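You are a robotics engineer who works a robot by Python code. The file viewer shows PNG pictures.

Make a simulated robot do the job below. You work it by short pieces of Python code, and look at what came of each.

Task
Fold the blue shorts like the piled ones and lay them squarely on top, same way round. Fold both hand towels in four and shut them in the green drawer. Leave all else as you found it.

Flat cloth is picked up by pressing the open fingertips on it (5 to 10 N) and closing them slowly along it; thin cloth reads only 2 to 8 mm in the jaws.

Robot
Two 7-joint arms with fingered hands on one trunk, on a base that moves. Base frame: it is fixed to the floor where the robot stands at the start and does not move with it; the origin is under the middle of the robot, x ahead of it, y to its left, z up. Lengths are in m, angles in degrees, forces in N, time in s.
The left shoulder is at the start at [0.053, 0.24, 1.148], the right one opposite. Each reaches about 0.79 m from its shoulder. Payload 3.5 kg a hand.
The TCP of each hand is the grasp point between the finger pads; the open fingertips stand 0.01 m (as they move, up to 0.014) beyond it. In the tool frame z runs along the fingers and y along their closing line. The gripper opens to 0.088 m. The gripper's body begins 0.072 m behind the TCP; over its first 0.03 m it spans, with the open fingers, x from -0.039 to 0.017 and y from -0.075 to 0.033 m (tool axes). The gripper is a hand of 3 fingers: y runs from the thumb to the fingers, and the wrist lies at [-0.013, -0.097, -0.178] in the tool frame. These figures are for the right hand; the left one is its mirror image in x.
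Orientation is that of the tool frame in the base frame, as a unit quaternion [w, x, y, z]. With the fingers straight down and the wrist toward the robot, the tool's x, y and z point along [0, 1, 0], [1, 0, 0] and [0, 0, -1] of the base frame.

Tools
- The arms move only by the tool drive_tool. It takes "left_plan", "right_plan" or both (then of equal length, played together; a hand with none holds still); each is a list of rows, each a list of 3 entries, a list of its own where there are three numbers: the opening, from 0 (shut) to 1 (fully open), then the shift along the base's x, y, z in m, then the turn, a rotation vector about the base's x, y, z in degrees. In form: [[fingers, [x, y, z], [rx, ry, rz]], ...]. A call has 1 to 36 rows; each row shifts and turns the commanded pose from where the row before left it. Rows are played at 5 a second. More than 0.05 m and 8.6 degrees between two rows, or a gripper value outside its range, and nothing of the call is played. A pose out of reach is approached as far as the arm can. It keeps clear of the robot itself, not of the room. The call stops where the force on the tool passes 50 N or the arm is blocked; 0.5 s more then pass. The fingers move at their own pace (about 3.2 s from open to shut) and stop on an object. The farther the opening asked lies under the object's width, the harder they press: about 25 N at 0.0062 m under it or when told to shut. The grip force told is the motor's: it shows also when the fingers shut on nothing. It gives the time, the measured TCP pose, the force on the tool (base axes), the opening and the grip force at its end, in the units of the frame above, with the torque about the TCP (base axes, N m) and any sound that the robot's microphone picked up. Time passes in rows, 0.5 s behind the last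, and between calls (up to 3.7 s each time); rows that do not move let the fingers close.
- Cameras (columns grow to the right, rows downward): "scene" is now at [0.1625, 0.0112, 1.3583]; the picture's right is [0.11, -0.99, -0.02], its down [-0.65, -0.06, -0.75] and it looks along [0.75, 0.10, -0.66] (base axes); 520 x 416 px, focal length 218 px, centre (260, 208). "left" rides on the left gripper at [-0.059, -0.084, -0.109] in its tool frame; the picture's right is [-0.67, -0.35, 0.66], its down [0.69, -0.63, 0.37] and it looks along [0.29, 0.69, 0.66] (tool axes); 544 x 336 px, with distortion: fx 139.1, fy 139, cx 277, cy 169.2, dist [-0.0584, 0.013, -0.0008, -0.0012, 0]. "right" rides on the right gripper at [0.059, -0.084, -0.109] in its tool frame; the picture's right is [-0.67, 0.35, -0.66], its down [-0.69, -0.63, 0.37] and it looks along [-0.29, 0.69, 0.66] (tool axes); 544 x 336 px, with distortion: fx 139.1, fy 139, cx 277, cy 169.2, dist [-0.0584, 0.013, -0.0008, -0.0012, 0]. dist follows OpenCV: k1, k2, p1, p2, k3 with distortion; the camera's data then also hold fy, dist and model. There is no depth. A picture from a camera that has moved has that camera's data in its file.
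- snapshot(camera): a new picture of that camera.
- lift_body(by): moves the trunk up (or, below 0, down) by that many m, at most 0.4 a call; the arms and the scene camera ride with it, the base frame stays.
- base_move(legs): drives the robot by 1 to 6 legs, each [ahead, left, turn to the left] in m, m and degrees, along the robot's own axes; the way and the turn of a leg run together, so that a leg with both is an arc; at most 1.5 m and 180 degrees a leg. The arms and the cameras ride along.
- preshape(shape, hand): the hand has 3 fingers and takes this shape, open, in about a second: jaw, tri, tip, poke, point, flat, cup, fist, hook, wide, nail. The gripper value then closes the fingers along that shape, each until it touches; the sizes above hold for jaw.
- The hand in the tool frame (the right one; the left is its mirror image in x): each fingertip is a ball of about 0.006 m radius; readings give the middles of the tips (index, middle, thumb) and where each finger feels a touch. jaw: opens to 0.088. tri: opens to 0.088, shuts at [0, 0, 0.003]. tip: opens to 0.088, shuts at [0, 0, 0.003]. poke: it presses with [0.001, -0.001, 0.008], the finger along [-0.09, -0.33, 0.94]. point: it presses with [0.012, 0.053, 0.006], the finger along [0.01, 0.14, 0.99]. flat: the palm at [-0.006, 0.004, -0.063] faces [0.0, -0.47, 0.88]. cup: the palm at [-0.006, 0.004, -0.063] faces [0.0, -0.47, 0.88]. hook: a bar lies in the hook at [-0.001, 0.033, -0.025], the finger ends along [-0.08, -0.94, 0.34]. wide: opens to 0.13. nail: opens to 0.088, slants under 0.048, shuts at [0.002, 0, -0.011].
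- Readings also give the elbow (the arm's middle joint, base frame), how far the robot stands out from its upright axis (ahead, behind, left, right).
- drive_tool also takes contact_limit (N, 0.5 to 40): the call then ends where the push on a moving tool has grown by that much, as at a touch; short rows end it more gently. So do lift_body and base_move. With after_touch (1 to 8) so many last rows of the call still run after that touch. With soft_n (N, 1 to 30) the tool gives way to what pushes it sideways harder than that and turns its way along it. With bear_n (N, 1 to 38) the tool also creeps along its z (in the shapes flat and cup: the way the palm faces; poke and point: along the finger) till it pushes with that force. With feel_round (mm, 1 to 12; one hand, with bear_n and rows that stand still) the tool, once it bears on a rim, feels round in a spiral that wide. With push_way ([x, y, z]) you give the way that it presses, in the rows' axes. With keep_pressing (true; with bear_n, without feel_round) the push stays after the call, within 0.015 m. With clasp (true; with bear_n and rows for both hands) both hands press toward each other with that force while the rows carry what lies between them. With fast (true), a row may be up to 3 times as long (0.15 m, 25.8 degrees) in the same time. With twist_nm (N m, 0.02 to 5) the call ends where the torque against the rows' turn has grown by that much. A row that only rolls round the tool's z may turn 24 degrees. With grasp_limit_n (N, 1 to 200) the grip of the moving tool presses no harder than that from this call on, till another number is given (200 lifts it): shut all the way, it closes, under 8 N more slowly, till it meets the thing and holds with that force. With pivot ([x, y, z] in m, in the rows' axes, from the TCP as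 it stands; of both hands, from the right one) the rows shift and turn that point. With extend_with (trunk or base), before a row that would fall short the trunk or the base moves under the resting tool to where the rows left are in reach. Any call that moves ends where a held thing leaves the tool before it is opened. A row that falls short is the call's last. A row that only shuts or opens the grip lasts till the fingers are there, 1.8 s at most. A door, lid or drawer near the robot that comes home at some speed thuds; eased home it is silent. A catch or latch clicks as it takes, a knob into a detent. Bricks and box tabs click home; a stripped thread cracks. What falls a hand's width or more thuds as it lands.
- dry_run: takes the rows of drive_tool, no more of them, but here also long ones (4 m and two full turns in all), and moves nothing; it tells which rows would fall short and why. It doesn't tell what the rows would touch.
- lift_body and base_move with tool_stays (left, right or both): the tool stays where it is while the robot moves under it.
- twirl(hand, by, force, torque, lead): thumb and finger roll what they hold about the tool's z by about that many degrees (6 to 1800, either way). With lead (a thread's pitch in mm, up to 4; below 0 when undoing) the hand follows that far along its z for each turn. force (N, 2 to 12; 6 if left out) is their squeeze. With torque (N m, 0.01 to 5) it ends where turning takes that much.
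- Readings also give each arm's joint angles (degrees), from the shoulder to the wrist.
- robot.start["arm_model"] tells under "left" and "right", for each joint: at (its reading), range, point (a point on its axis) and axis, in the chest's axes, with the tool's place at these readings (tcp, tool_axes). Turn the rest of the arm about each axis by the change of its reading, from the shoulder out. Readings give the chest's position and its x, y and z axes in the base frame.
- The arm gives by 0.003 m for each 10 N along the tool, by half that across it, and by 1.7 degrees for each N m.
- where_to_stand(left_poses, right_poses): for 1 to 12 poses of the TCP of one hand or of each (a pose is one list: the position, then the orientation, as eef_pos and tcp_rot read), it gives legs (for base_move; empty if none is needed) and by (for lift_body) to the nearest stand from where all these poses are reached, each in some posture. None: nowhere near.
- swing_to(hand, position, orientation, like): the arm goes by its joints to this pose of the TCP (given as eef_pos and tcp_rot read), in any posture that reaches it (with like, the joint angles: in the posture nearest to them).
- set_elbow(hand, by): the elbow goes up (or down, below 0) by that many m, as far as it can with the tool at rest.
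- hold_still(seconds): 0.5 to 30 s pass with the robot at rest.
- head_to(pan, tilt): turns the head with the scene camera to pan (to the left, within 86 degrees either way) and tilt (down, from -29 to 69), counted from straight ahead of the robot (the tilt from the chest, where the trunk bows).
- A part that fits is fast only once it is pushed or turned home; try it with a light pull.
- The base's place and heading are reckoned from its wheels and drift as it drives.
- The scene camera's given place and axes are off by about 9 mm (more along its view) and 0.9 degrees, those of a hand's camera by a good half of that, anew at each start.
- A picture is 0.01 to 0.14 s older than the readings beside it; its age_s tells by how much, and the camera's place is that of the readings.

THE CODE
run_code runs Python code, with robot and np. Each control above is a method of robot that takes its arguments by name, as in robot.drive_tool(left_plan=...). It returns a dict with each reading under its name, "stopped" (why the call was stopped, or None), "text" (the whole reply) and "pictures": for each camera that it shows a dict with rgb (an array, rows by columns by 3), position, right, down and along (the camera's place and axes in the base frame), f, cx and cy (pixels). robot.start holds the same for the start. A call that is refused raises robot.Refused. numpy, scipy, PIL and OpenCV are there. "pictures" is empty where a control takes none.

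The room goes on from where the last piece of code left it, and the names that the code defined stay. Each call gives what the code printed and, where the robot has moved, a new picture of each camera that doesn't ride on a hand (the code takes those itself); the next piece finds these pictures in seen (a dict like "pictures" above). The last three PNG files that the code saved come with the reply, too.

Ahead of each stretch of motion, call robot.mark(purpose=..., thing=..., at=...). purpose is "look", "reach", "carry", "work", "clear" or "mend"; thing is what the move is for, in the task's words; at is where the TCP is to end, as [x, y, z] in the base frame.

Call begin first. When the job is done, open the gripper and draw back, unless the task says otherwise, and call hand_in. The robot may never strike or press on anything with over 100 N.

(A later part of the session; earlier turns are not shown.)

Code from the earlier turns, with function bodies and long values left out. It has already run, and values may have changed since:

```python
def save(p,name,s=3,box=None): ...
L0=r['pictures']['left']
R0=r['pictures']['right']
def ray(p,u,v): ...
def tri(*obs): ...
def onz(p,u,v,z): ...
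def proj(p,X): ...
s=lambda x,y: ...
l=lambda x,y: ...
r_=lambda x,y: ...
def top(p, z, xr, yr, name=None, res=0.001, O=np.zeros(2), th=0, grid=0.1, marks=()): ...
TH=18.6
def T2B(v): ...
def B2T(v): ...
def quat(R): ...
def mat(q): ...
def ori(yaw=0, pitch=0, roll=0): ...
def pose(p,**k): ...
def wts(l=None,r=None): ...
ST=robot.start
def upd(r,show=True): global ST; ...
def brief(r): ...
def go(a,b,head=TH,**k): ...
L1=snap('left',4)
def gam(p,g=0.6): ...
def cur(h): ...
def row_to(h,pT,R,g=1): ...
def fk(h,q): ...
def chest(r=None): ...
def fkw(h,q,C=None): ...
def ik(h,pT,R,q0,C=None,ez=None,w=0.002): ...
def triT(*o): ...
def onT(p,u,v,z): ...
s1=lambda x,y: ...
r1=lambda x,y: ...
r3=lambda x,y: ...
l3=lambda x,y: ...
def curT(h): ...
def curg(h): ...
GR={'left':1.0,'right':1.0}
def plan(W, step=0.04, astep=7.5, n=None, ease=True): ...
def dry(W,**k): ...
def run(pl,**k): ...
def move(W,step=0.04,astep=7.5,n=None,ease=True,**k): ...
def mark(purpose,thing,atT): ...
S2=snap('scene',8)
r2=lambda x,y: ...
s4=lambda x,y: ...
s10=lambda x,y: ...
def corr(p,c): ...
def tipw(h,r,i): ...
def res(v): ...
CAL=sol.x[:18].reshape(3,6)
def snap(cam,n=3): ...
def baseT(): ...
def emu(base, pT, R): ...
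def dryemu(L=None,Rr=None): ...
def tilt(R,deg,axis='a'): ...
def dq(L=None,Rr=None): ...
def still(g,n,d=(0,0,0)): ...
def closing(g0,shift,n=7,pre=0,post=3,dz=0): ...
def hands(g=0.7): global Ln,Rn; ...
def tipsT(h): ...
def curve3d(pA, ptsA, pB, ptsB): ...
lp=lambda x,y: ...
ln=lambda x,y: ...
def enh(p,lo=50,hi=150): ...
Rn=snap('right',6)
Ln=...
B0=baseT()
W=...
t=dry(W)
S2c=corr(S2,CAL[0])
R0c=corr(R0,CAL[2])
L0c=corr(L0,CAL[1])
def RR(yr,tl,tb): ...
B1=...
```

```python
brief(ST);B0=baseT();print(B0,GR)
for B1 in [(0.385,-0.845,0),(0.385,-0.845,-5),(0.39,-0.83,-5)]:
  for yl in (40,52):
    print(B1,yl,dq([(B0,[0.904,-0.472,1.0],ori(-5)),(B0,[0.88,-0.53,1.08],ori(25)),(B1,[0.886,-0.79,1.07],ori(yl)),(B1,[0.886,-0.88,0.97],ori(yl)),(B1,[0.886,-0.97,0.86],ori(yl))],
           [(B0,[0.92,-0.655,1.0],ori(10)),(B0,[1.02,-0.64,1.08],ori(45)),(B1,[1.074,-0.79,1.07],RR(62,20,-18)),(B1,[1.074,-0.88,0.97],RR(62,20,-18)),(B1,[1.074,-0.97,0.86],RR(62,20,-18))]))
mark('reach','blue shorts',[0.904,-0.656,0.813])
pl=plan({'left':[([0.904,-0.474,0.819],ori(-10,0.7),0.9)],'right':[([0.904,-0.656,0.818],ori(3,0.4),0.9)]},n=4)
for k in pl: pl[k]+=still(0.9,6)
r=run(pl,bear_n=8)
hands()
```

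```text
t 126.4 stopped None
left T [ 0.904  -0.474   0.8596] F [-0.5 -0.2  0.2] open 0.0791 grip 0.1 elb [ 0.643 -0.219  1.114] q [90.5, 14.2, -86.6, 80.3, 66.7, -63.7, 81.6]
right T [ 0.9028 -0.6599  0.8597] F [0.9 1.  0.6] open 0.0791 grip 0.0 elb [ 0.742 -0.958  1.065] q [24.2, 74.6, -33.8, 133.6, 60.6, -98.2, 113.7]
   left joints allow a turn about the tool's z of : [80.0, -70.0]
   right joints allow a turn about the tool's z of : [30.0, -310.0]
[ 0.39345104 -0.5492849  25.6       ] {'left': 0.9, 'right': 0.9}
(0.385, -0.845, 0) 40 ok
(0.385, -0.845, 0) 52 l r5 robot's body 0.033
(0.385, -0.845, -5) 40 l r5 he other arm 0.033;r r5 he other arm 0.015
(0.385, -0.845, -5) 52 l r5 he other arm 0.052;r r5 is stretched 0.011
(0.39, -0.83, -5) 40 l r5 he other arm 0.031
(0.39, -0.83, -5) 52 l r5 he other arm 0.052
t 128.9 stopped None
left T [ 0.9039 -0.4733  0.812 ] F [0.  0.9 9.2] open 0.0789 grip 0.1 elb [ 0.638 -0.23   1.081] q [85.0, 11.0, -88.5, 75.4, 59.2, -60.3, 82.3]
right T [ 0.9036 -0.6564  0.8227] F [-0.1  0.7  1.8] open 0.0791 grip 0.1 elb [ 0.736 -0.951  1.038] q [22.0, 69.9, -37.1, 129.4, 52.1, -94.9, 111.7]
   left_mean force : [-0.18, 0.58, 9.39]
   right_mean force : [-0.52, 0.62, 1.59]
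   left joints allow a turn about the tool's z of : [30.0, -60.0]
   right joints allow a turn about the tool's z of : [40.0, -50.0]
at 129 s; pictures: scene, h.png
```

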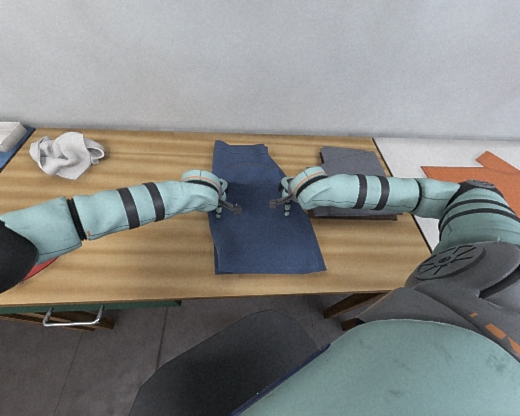

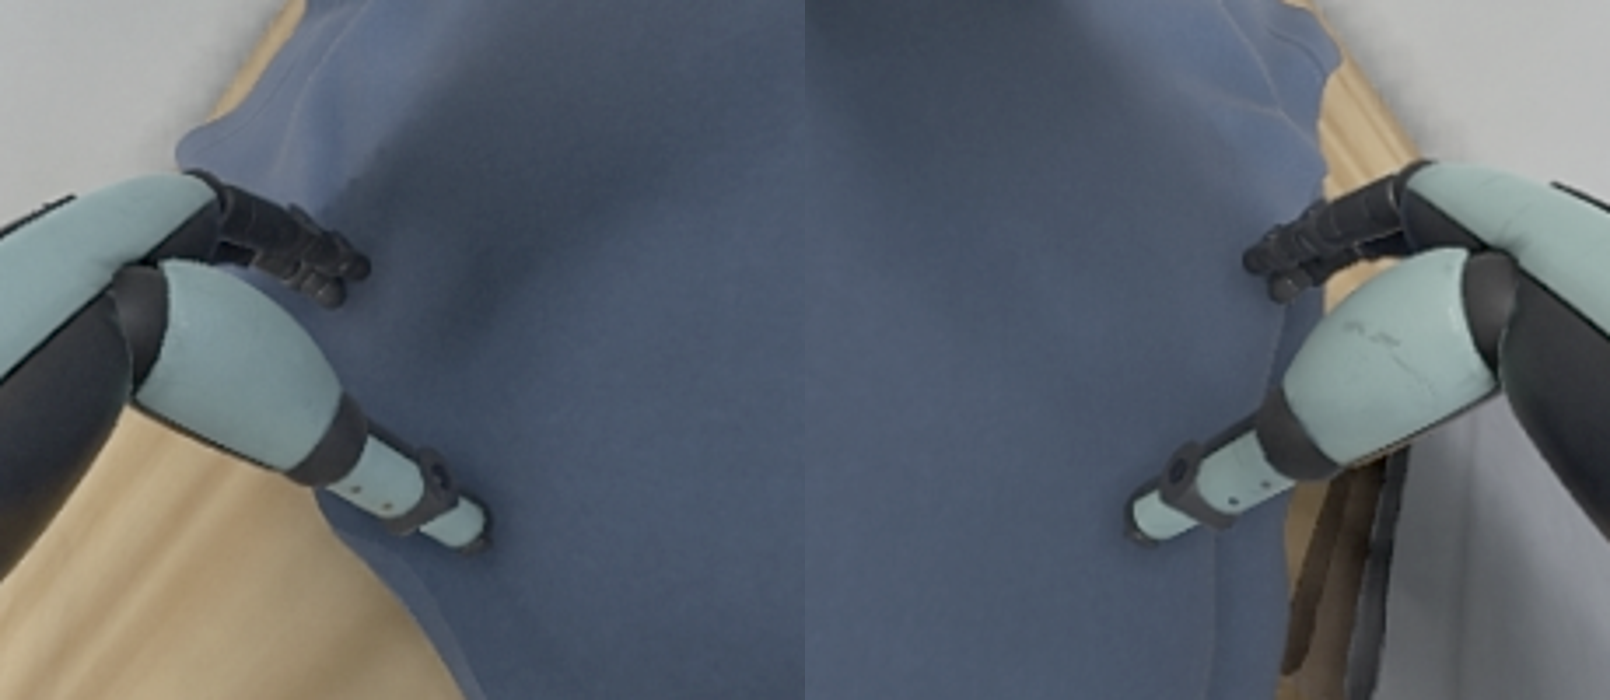

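```python
r=run({'right_plan':still(0.9,3,(0,0,-0.003))+still(0.9,4)},bear_n=8)
print(np.round(tipsT('right'),4),np.round(tipsT('left'),4))
```

```text
t 130.8 stopped None
left T [ 0.9034 -0.4735  0.8118] F [-0.4  0.3  7.9] open 0.0787 grip 0.1 elb [ 0.638 -0.23   1.08 ] q [85.0, 11.0, -88.5, 75.3, 59.3, -60.1, 82.1]
right T [ 0.9037 -0.6564  0.8127] F [-0.   0.9  8.4] open 0.0789 grip 0.0 elb [ 0.733 -0.95   1.032] q [21.3, 68.8, -37.8, 128.2, 49.8, -93.5, 111.1]
   left_mean force : [-0.44, 0.25, 8.82]
   right_mean force : [-0.51, 0.73, 6.36]
   right joints allow a turn about the tool's z of : [40.0, -50.0]
[[ 0.9498 -0.6495  0.8096]
 [ 0.9505 -0.6632  0.8099]
 [ 0.858  -0.6596  0.8105]] [[ 0.948  -0.4861  0.8084]
 [ 0.9497 -0.4713  0.8098]
 [ 0.8579 -0.4659  0.8088]]
at 131 s; pictures: scene
```

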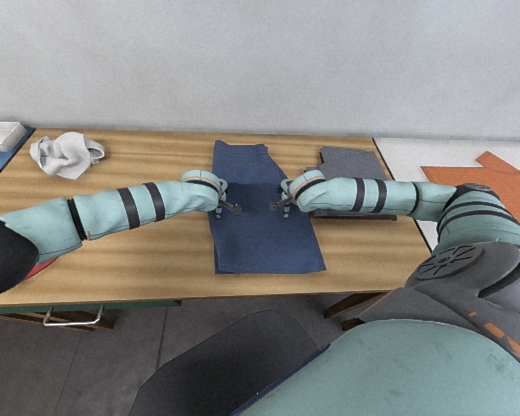

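```python
mark('work','blue shorts',[0.904,-0.656,0.813])
r=run({'left_plan':closing(0.9,[0,0,0],n=18,post=2),'right_plan':closing(0.9,[0,0,0],n=18,post=2)},bear_n=8)
hands();S6=snap('scene',5);top(gam(S6),0.807,(0.65,1.22),(-0.85,-0.3),'c.png',th=TH,grid=0.05,res=0.0006,marks=tipsT('left')+tipsT('right'))
```

```text
t 139.7 stopped None
left T [ 0.904  -0.474   0.8116] F [2.  2.1 6.8] open 0.012 grip 24.9 elb [ 0.637 -0.229  1.079] q [84.7, 11.0, -88.3, 75.4, 58.5, -60.2, 82.5]
right T [ 0.9046 -0.6562  0.8122] F [0.3 1.3 7.8] open 0.0083 grip 25.5 elb [ 0.733 -0.95   1.031] q [21.4, 68.7, -37.7, 128.0, 49.7, -93.5, 110.9]
   left_mean force : [0.72, -0.05, 7.63]
   right_mean force : [-0.39, 1.31, 7.47]
   left joints allow a turn about the tool's z of : [30.0, -60.0]
   right joints allow a turn about the tool's z of : [40.0, -50.0]
at 140 s; pictures: scene, h.png, c.png
```

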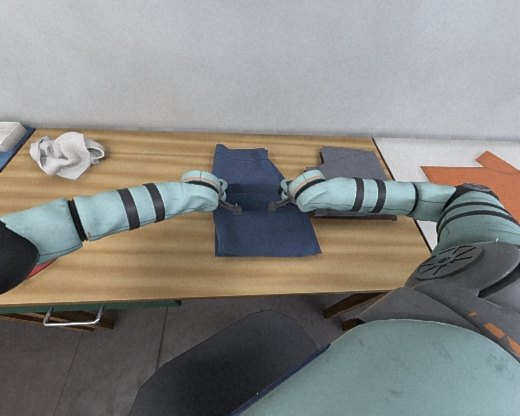

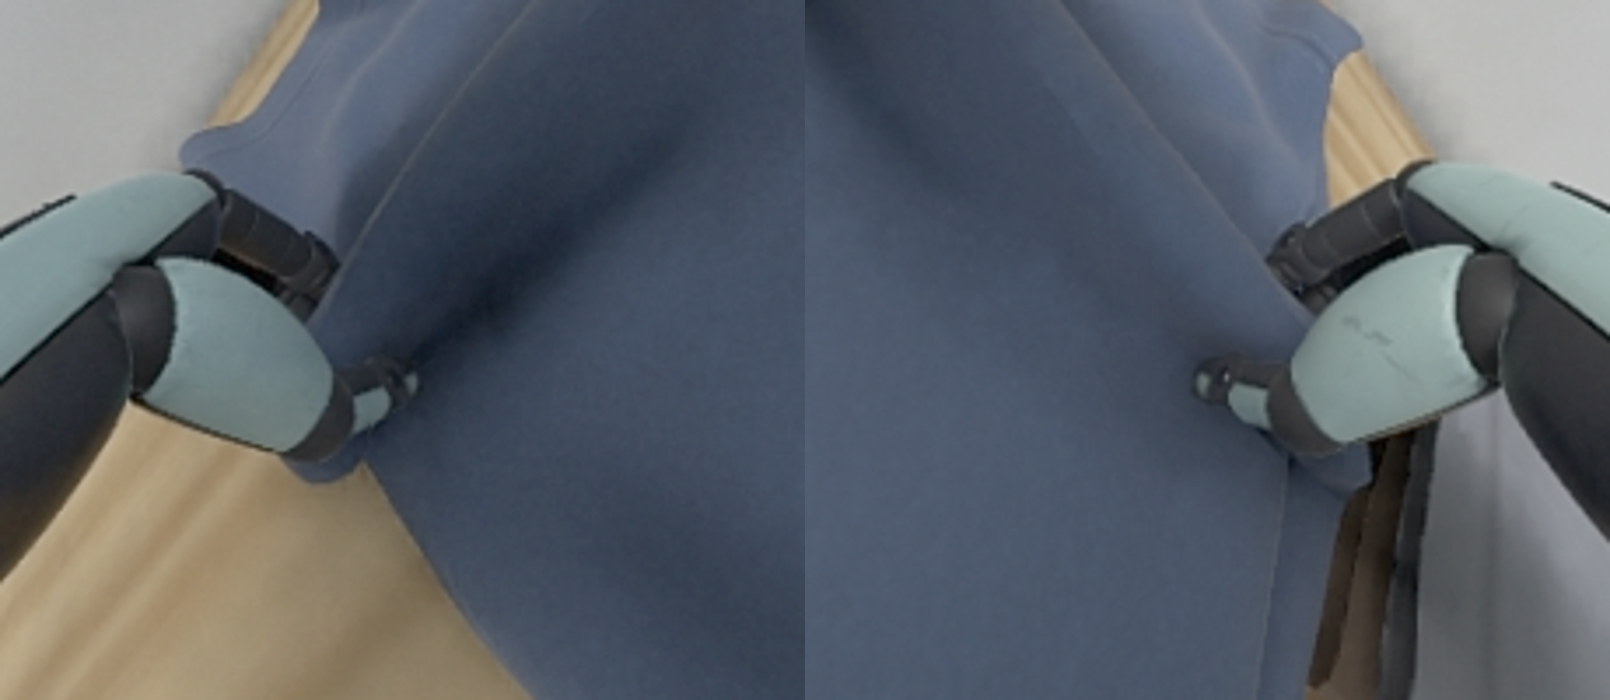

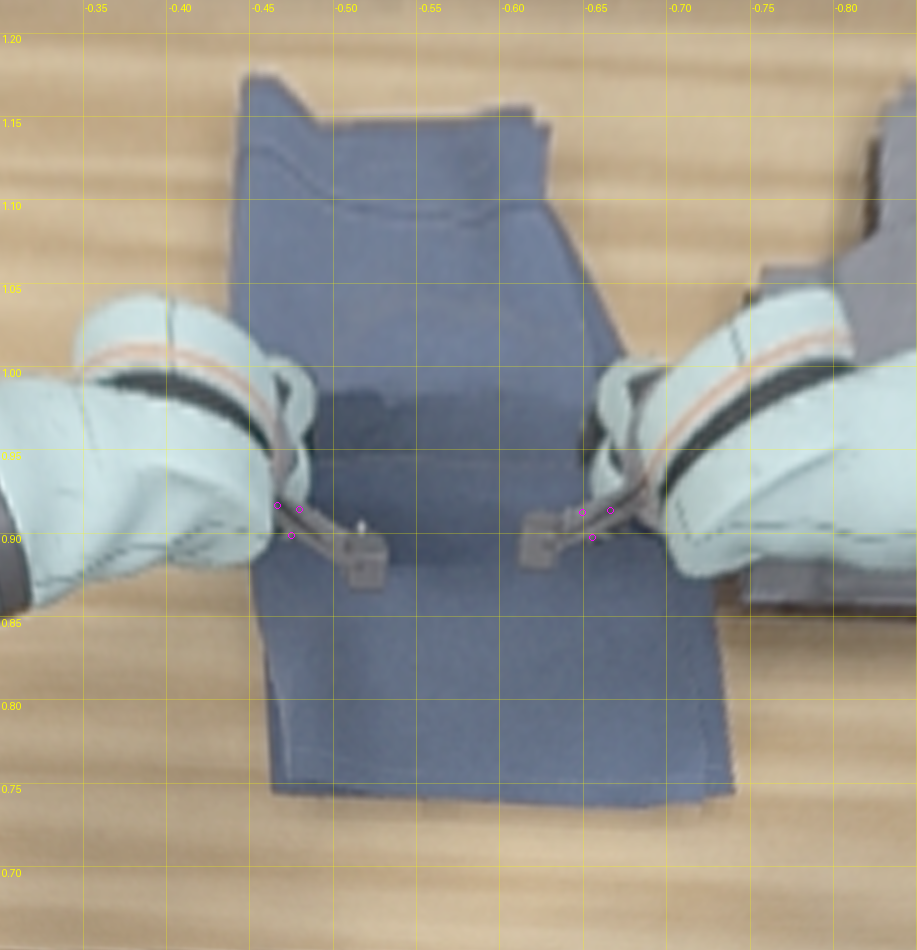

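```python
def pair(c,phi,z,d=0.183):
    u=np.array([np.sin(np.radians(phi)),-np.cos(np.radians(phi))])*d/2
    return [c[0]-u[0],c[1]-u[1],z],[c[0]+u[0],c[1]+u[1],z]
seq=[((0.904,-0.565),0,0.90,-10,(3,0,0)),((0.915,-0.55),5,1.0,-6,(8,0,-3)),((0.945,-0.50),35,1.058,12,(32,6,-10)),((0.97,-0.455),70,1.06,30,(52,14,-16)),((0.978,-0.46),88,1.04,39,(61,19,-18)),((0.978,-0.50),90,1.0,40,(62,20,-18))]
WL=[];WR=[]
for c,phi,z,yl,rr in seq:
    a,b=pair(c,phi,z);WL.append((a,ori(yl),0));WR.append((b,RR(*rr),0))
W={'left':WL,'right':WR}
t=dry(W,step=0.03,astep=5)
B2=(0.385,-0.555,0);B1=(0.385,-0.845,0)
Ls=[(B0,w[0],w[1]) for w in WL[1::2]]+[(B2,WL[-1][0],WL[-1][1]),(B1,[0.886,-0.88,0.95],ori(40)),(B1,[0.886,-0.975,0.85],ori(40))]
Rs=[(B0,w[0],w[1]) for w in WR[1::2]]+[(B2,WR[-1][0],WR[-1][1]),(B1,[1.07,-0.88,0.95],RR(62,20,-18)),(B1,[1.07,-0.975,0.85],RR(62,20,-18))]
q=dq(Ls,Rs);print(q)
if t.startswith('every') and q=='ok':
    mark('carry','blue shorts',WR[-1][0])
    r=move(W,step=0.03,astep=5)
    hands();save(gam(Ln),'b.png',3);save(gam(Rn),'a.png',3)
```

```text
23 rows: every row is in reach
ok
t 145.1 stopped None
left T [ 0.8869 -0.4996  0.9962] F [ 2.2  0.4 -1.1] open 0.0067 grip 25.3 elb [ 0.65  -0.317  1.249] q [120.2, 4.7, -91.5, 73.7, 108.9, -101.0, 141.6]
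right T [ 1.069  -0.5001  0.9964] F [-2.3  0.3  0.2] open 0.0051 grip 24.7 elb [ 0.804 -0.844  1.021] q [44.5, 51.6, -15.9, 93.1, 84.6, -58.1, -1.1]
   left joints allow a turn about the tool's z of : [150.0, 0.0]
   right joints allow a turn about the tool's z of : [90.0, -110.0]
at 145 s; pictures: scene, h.png, b.png, a.png
```

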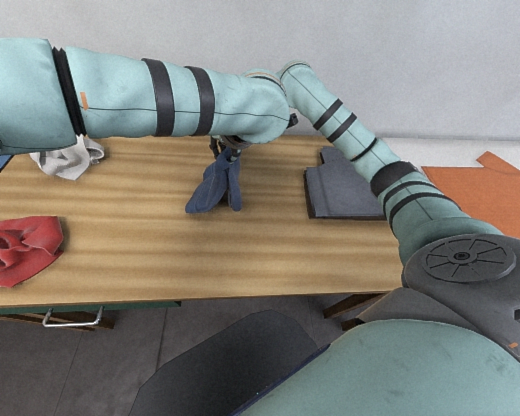

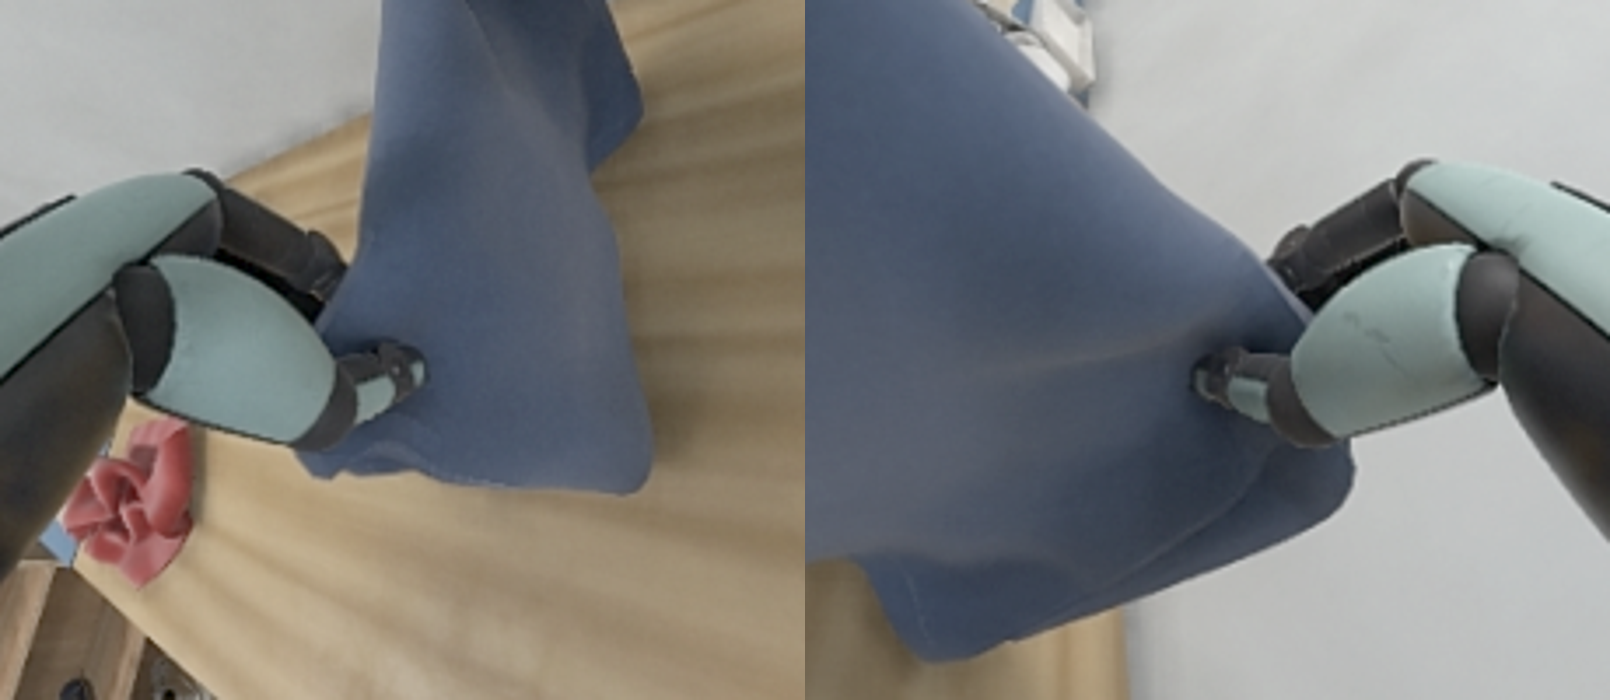

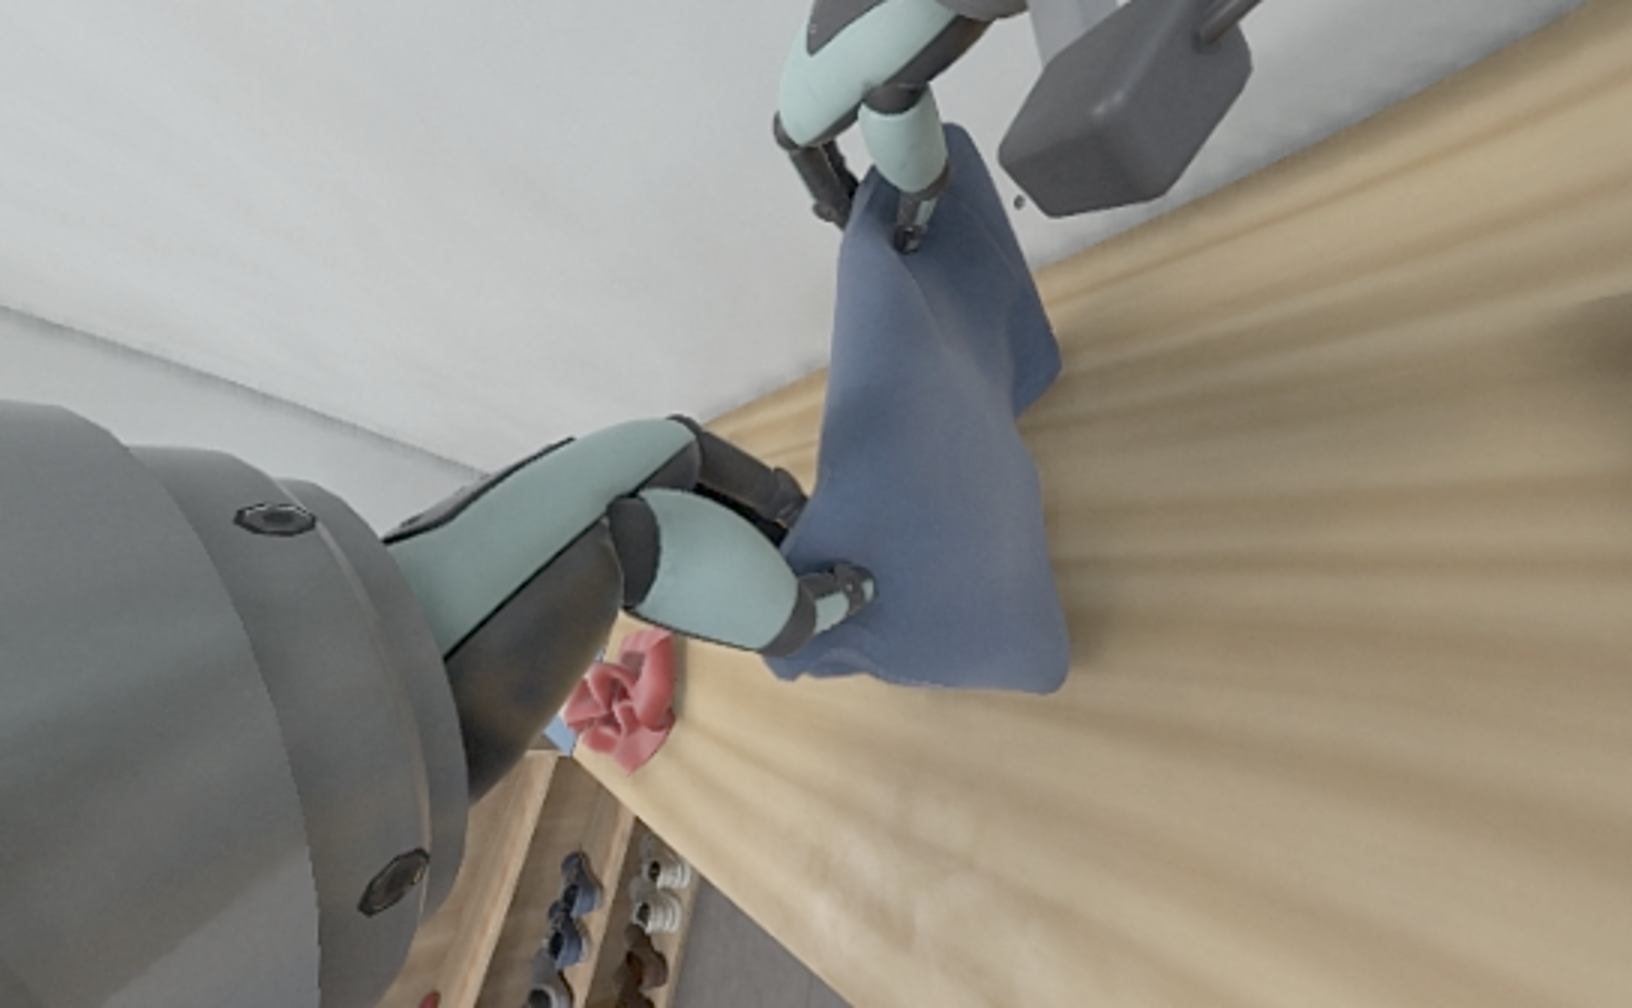

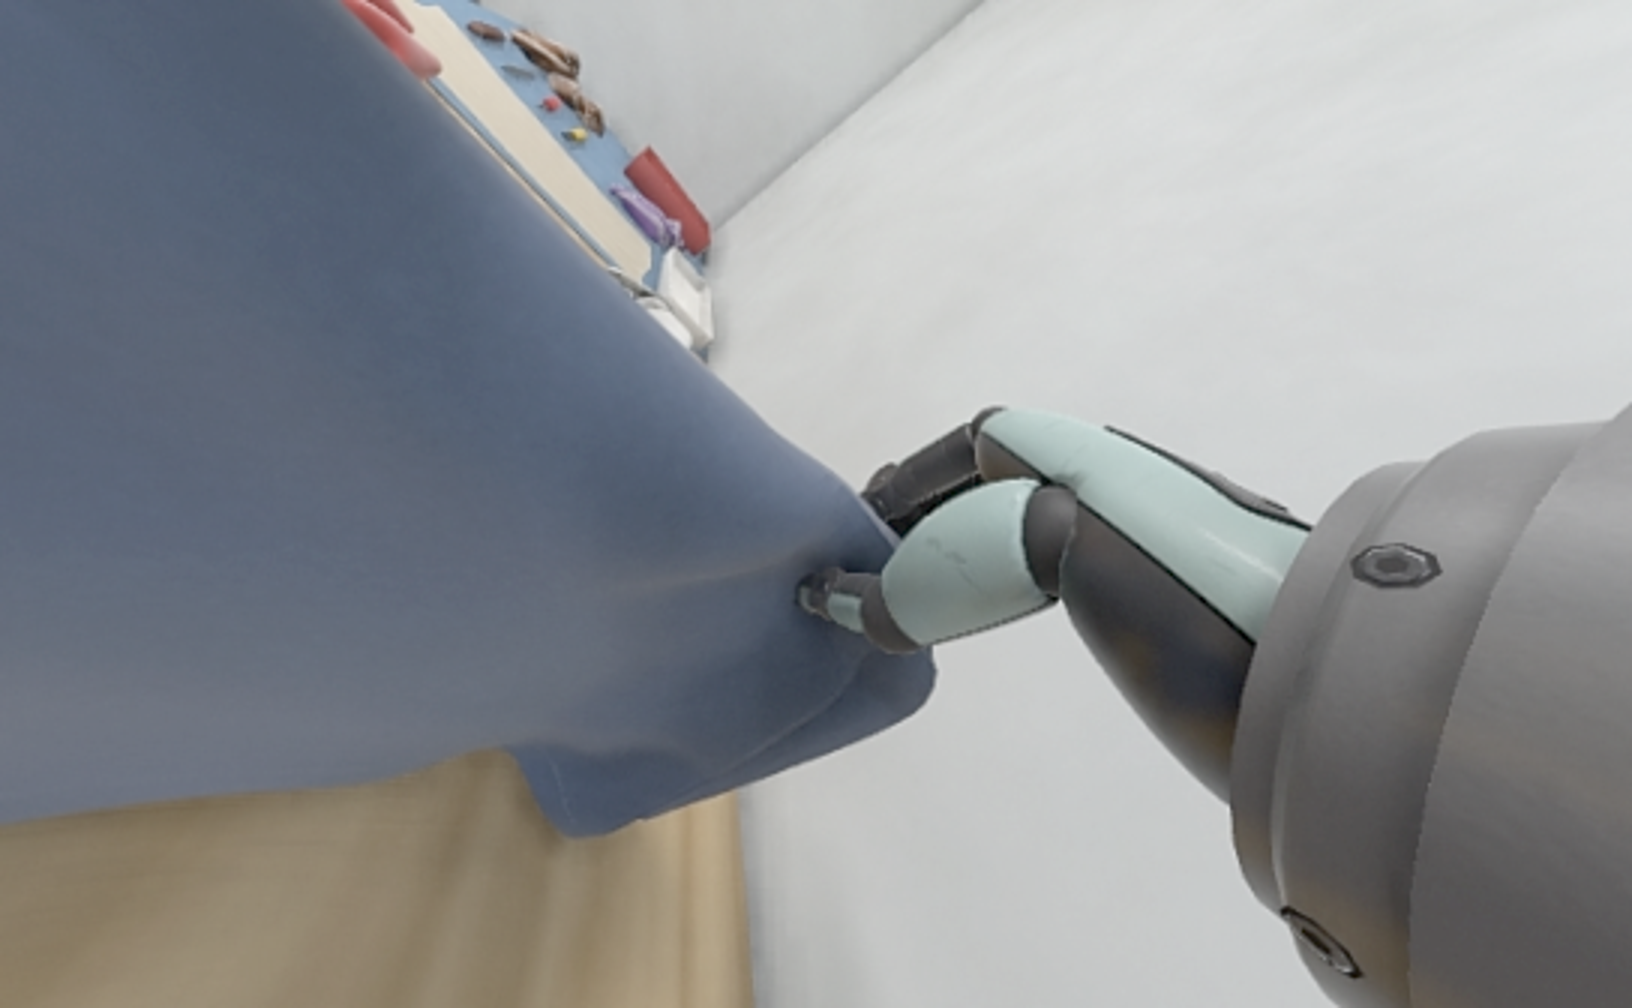

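```python
mark('carry','blue shorts',[1.069,-0.785,0.996])
r=go(0.385,-0.56,TH+0.0,tool_stays='both')
if not r['stopped']:
    b=baseT();dl=-0.78-curT('left')[1]
    r=go(b[0],b[1]+dl,TH+b[2])
    r=upd(robot.head_to(pan=-5,tilt=48),False)
    hands();S6=snap('scene',5);save(gam(S6),'a.png',5,(130,90,400,300));save(gam(Ln),'b.png',3)
```

```text
t 149.3 stopped None
left T [ 0.8877 -0.5016  0.9956] F [ 1.1  0.2 -1. ] open 0.0062 grip 24.8 elb [ 0.731 -0.301  1.299] q [121.0, 37.2, -104.7, 103.5, 113.0, -101.0, 160.7]
right T [ 1.0705 -0.5035  0.9966] F [-2.8 -1.5 -1.4] open 0.0051 grip 24.8 elb [ 0.741 -0.785  1.068] q [76.5, 14.3, -29.1, 49.6, 91.0, -56.9, -28.1]
base [ 0.383 -0.558] 18.1 [0.71, 0.26, 0.32, 0.3]
t 151.7 stopped None
left T [ 0.8869 -0.7807  0.9959] F [ 1.6  1.4 -1. ] open 0.0062 grip 25.2 elb [ 0.732 -0.578  1.299] q [121.0, 37.2, -104.7, 103.5, 113.1, -101.0, 160.7]
right T [ 1.0694 -0.7837  0.9969] F [-2.2  0.1 -0.5] open 0.0051 grip 24.9 elb [ 0.739 -1.062  1.067] q [76.4, 14.4, -29.2, 49.9, 90.9, -56.9, -27.9]
base [ 0.384 -0.833] 17.9 [0.71, 0.26, 0.32, 0.31]
at 153 s; pictures: scene, h.png, a.png, b.png
```

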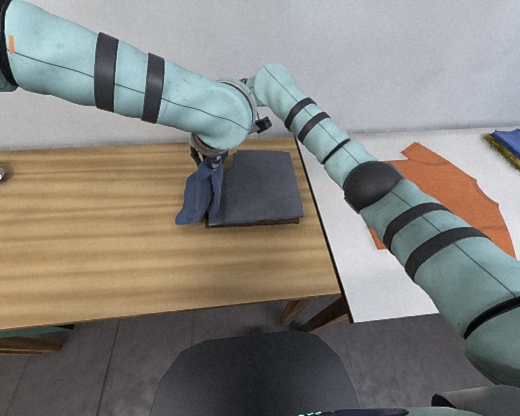

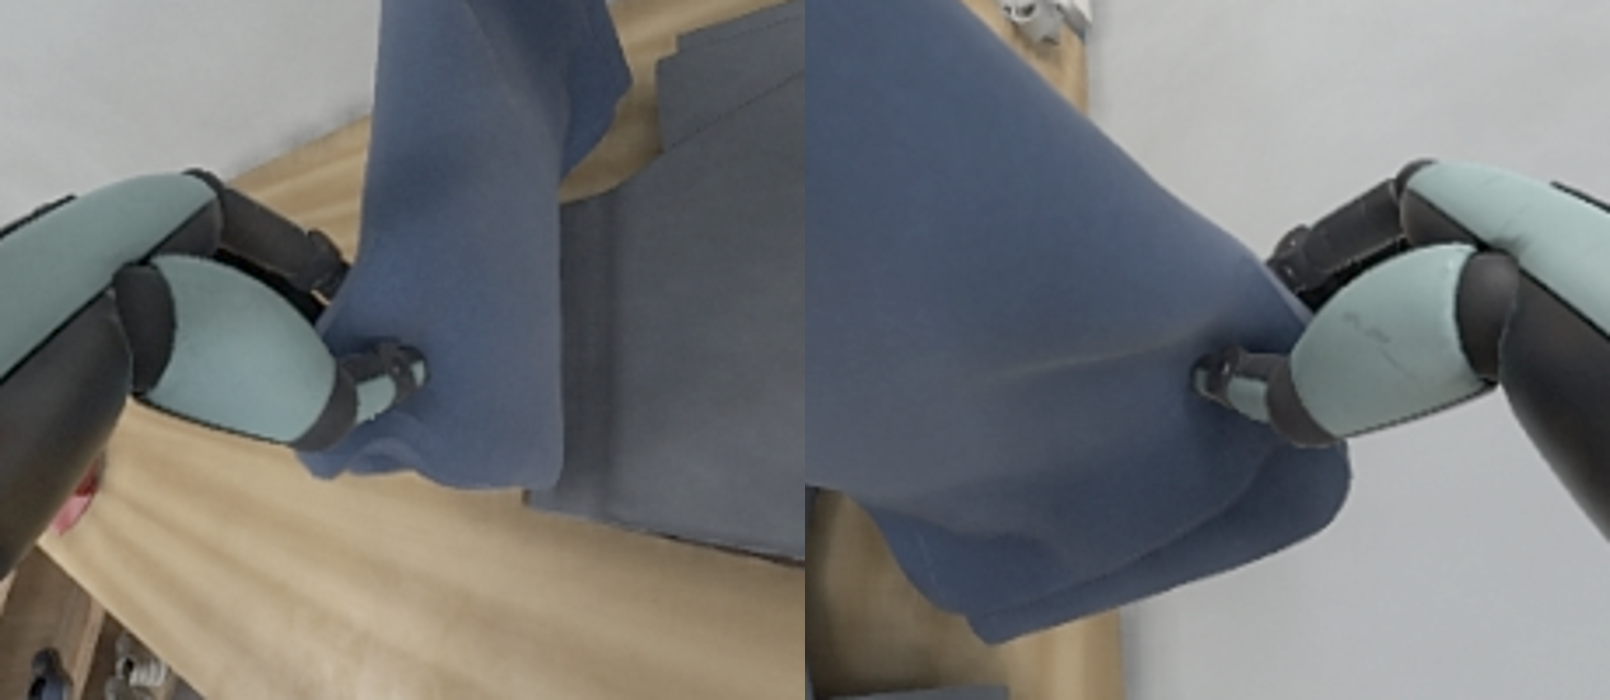

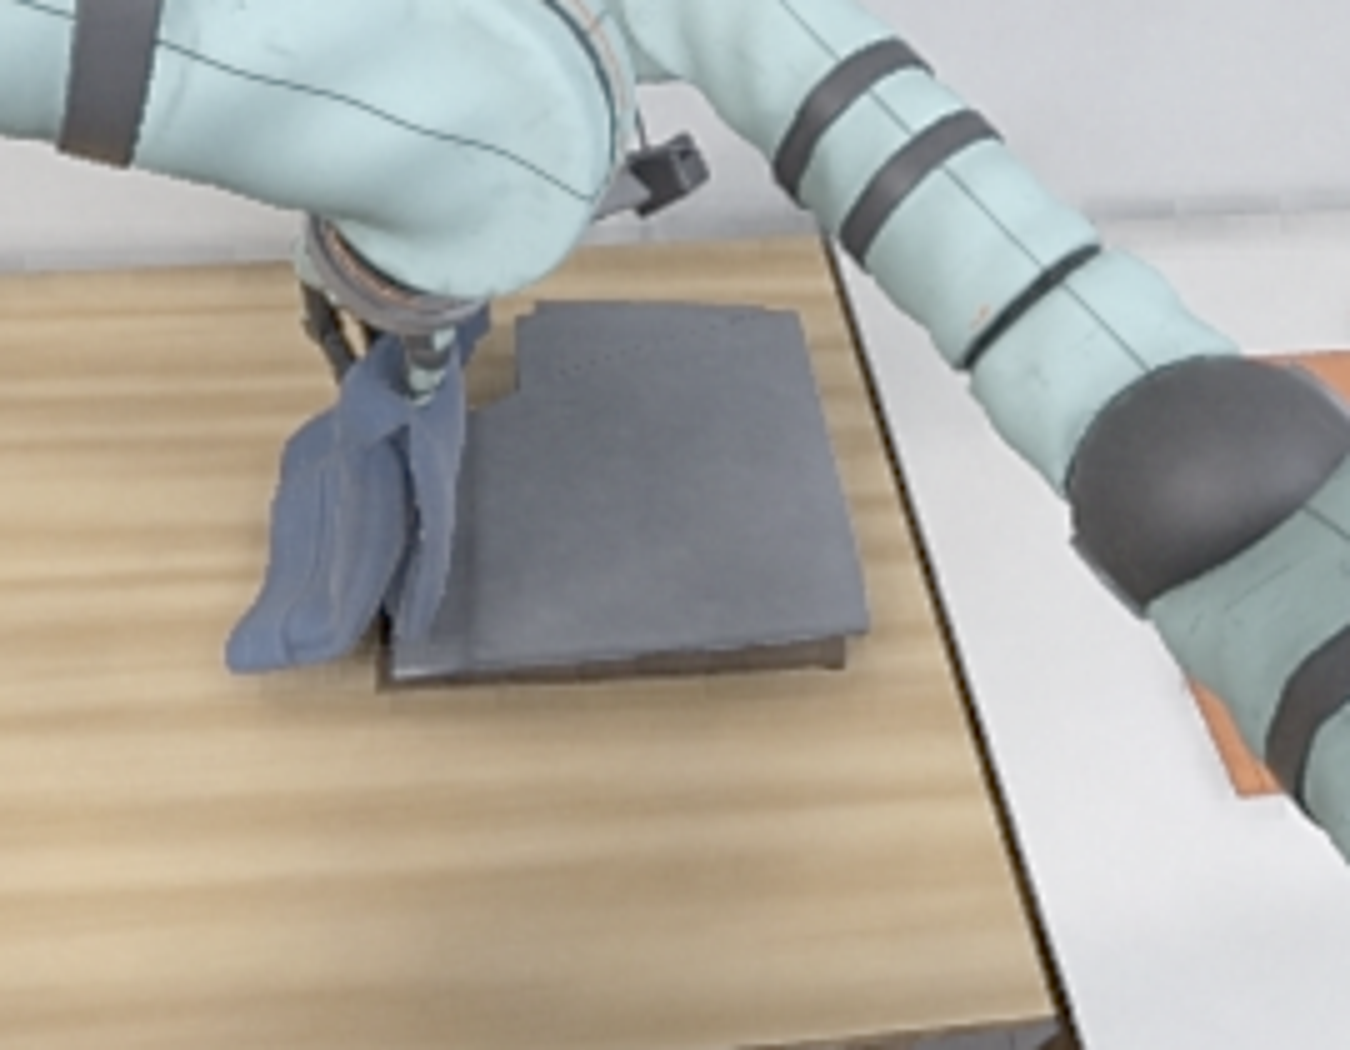

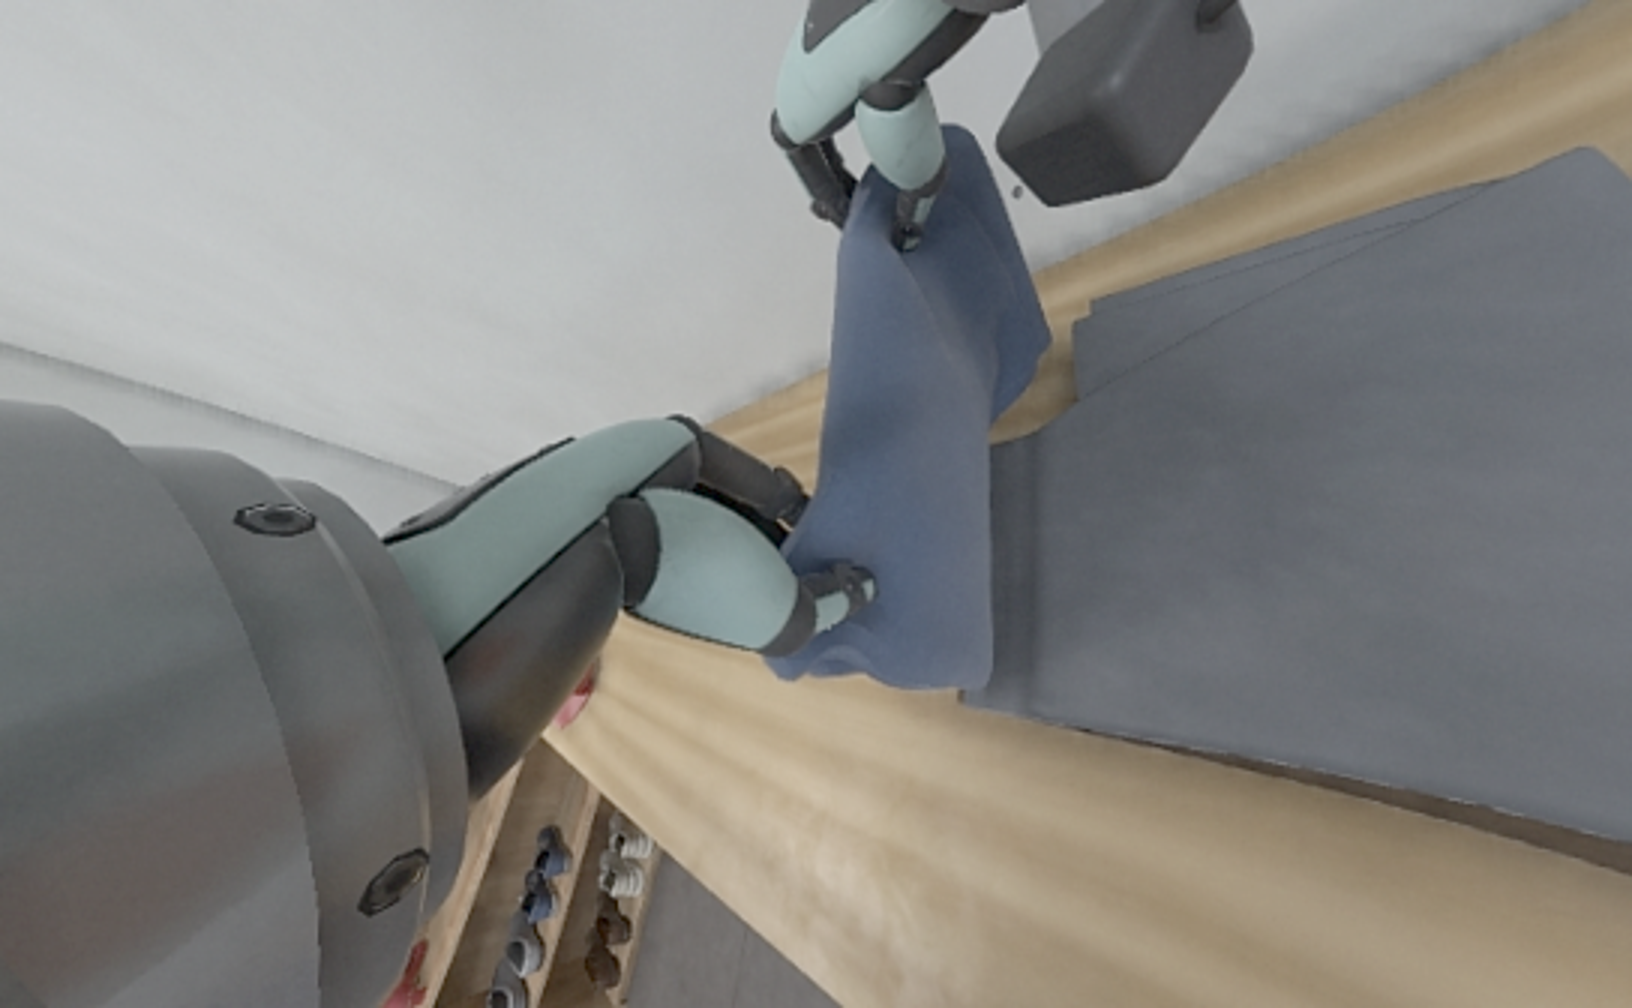

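```python
sc=lambda x,y:(S6,130+x/5-.5,90+y/5-.5);lc=lambda x,y:(Ln,x/3-.5,y/3-.5)
print('far right',triT(sc(800,313),lc(1595,148)));print('leg lo',triT(sc(537,301),lc(1089,299)));print('leg up',triT(sc(515,317),lc(1072,322)));print('near left',triT(sc(393,678),lc(968,705)))
print('near right',onT(*sc(868,631),0.836),'hem inner',triT(sc(415,655),lc(985,682)))
top(gam(S6),0.835,(0.75,1.22),(-1.1,-0.6),'c.png',th=TH,grid=0.05,res=0.0006)
top(gam(Ln),0.835,(0.75,1.22),(-1.1,-0.6),'b.png',th=TH,grid=0.05,res=0.0006)
```

```text
far right (array([ 1.1347, -1.0335,  0.8081]), [0.0032, 0.0032])
leg lo (array([ 1.0997, -0.8441,  0.8696]), [0.0022, 0.0022])
leg up (array([ 1.1034, -0.8295,  0.8534]), [0.001, 0.001])
near left (array([ 0.8525, -0.747 ,  0.8206]), [0.0011, 0.0011])
near right [ 0.8432 -1.0102  0.836 ] hem inner (array([ 0.8674, -0.758 ,  0.8191]), [0.0019, 0.0019])
at 153 s; pictures: c.png, b.png
```

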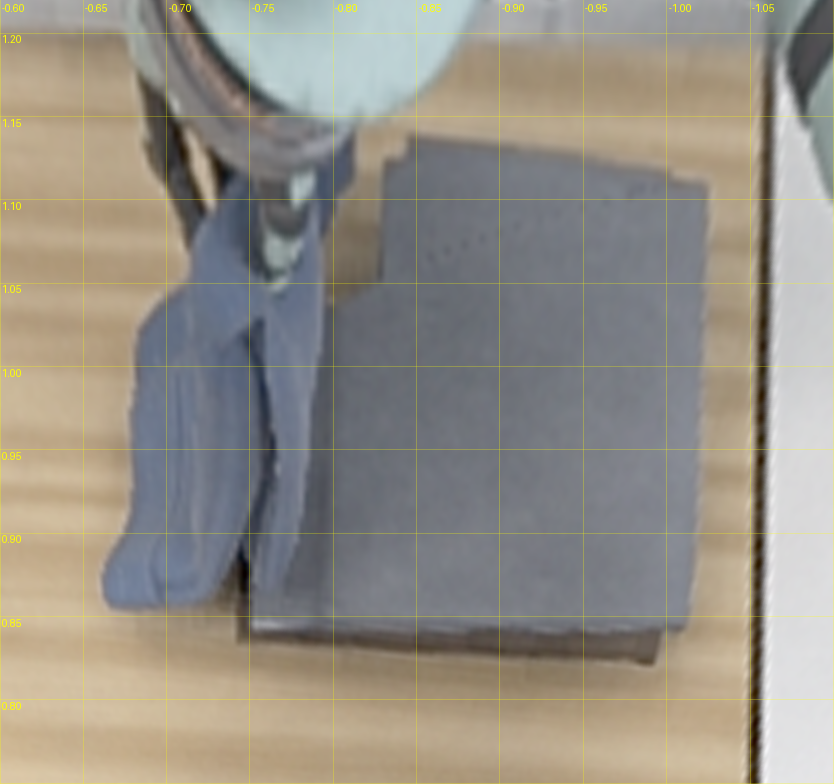

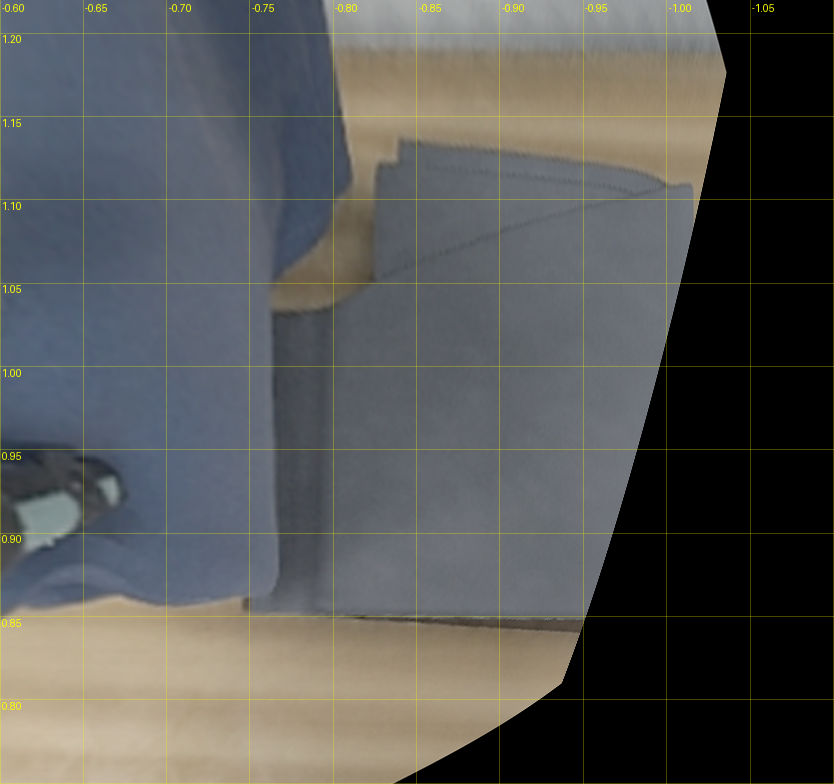

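```python
def laydown(yl,tl,rr,bend=-0.978):
    return {'left':[([0.886,-0.83,0.99],ori(40),0),([0.885,-0.895,0.952],tilt(ori((40+yl)/2),tl/2),0),([0.885,-0.948,0.90],tilt(ori(yl),tl),0),([0.885,bend,0.853],tilt(ori(yl),tl),0)],
       'right':[([1.069,-0.833,0.99],RR(62,20,-18),0),([1.068,-0.898,0.952],RR(*((np.array(rr)+[62,20,-18])/2)),0),([1.067,-0.951,0.90],RR(*rr),0),([1.067,bend-0.004,0.853],RR(*rr),0)]}
for yl,tl,rr in [(40,0,(62,20,-18)),(36,0,(66,28,-18)),(32,5,(66,32,-18)),(30,0,(60,30,-12)),(25,10,(60,30,-15))]:
    print(yl,tl,rr,end=' ');t=dry(laydown(yl,tl,rr),step=0.02)
```

```text
40 0 (62, 20, -18) 15 rows: every row is in reach
36 0 (66, 28, -18) 15 rows: right hand would fall short: row 14, 15 (row 14: the arm is stretched; short by 0.006 m and 0.0 degrees; the last pose is in reach with the trunk moved by -0.1 m; with extend_with the robot looks for a place from which the rows are in reach)
32 5 (66, 32, -18) 15 rows: left hand would fall short: row 13, 14, 15 (row 13: the arm would meet the other arm; short by 0.016 m and 0.0 degrees; no clear posture reaches the last pose from here; it does with the base 0.0 m ahead and -0.1 to the left; it does with the tool turned by [3.0, -30.0, -3.0] degrees about the base axes; with extend_with the robot looks for a place from which the rows are in reach) | right hand would fall short: row 13, 14, 15 (row 13: the arm is stretched; short by 0.007 m and 0.0 degrees; the last pose is in reach with the trunk moved by -0.1 m; with extend_with the robot looks for a place from which the rows are in reach)
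30 0 (60, 30, -12) 15 rows: right hand would fall short: row 14, 15 (row 14: the arm is stretched; short by 0.009 m and 0.0 degrees; the last pose is in reach with the trunk moved by -0.1 m; with extend_with the robot looks for a place from which the rows are in reach)
25 10 (60, 30, -15) 15 rows: left hand would fall short: row 14 (row 14: the arm would meet the robot's body; short by 0.018 m and 0.0 degrees; no clear posture reaches the last pose from here; it does with the base 0.0 m ahead and -0.1 to the left; it does with the tool turned by [-1.0, -30.0, -5.0] degrees about the base axes; with extend_with the robot looks for a place from which the rows are in reach) | right hand would fall short: row 15 (row 15: the arm is stretched; short by 0.007 m and 0.0 degrees; the last pose is in reach with the trunk moved by -0.1 m; with extend_with the robot looks for a place from which the rows are in reach)
at 153 s; pictures: scene
```

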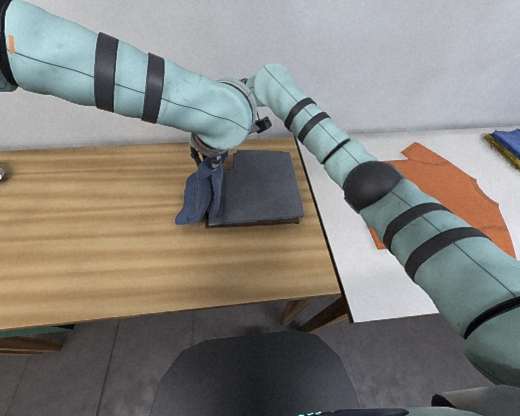

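```python
W=laydown(40,0,(62,20,-18),bend=-0.974)
mark('carry','blue shorts',W['right'][-1][0])
r=move(W,step=0.018)
hands();S6=snap('scene',5);save(gam(S6),'a.png',6,(160,100,380,260));top(gam(S6),0.845,(0.75,1.22),(-1.1,-0.6),'c.png',th=TH,grid=0.05,res=0.0006)
```

```text
t 157.1 stopped None
left T [ 0.8853 -0.975   0.8542] F [1.1 1.  4.1] open 0.0062 grip 24.5 elb [ 0.707 -0.77   1.119] q [98.2, -9.2, -92.3, 47.5, 99.4, -110.6, 157.5]
right T [ 1.0663 -0.98    0.8538] F [-1.3 -0.1  4.2] open 0.0051 grip 24.6 elb [ 0.703 -1.139  1.006] q [59.8, 23.4, -14.6, 39.8, 109.7, -67.8, -62.6]
   left joints allow a turn about the tool's z of : [100.0, 0.0]
   right joints allow a turn about the tool's z of : [20.0, 0.0]
at 157 s; pictures: scene, h.png, a.png, c.png
```

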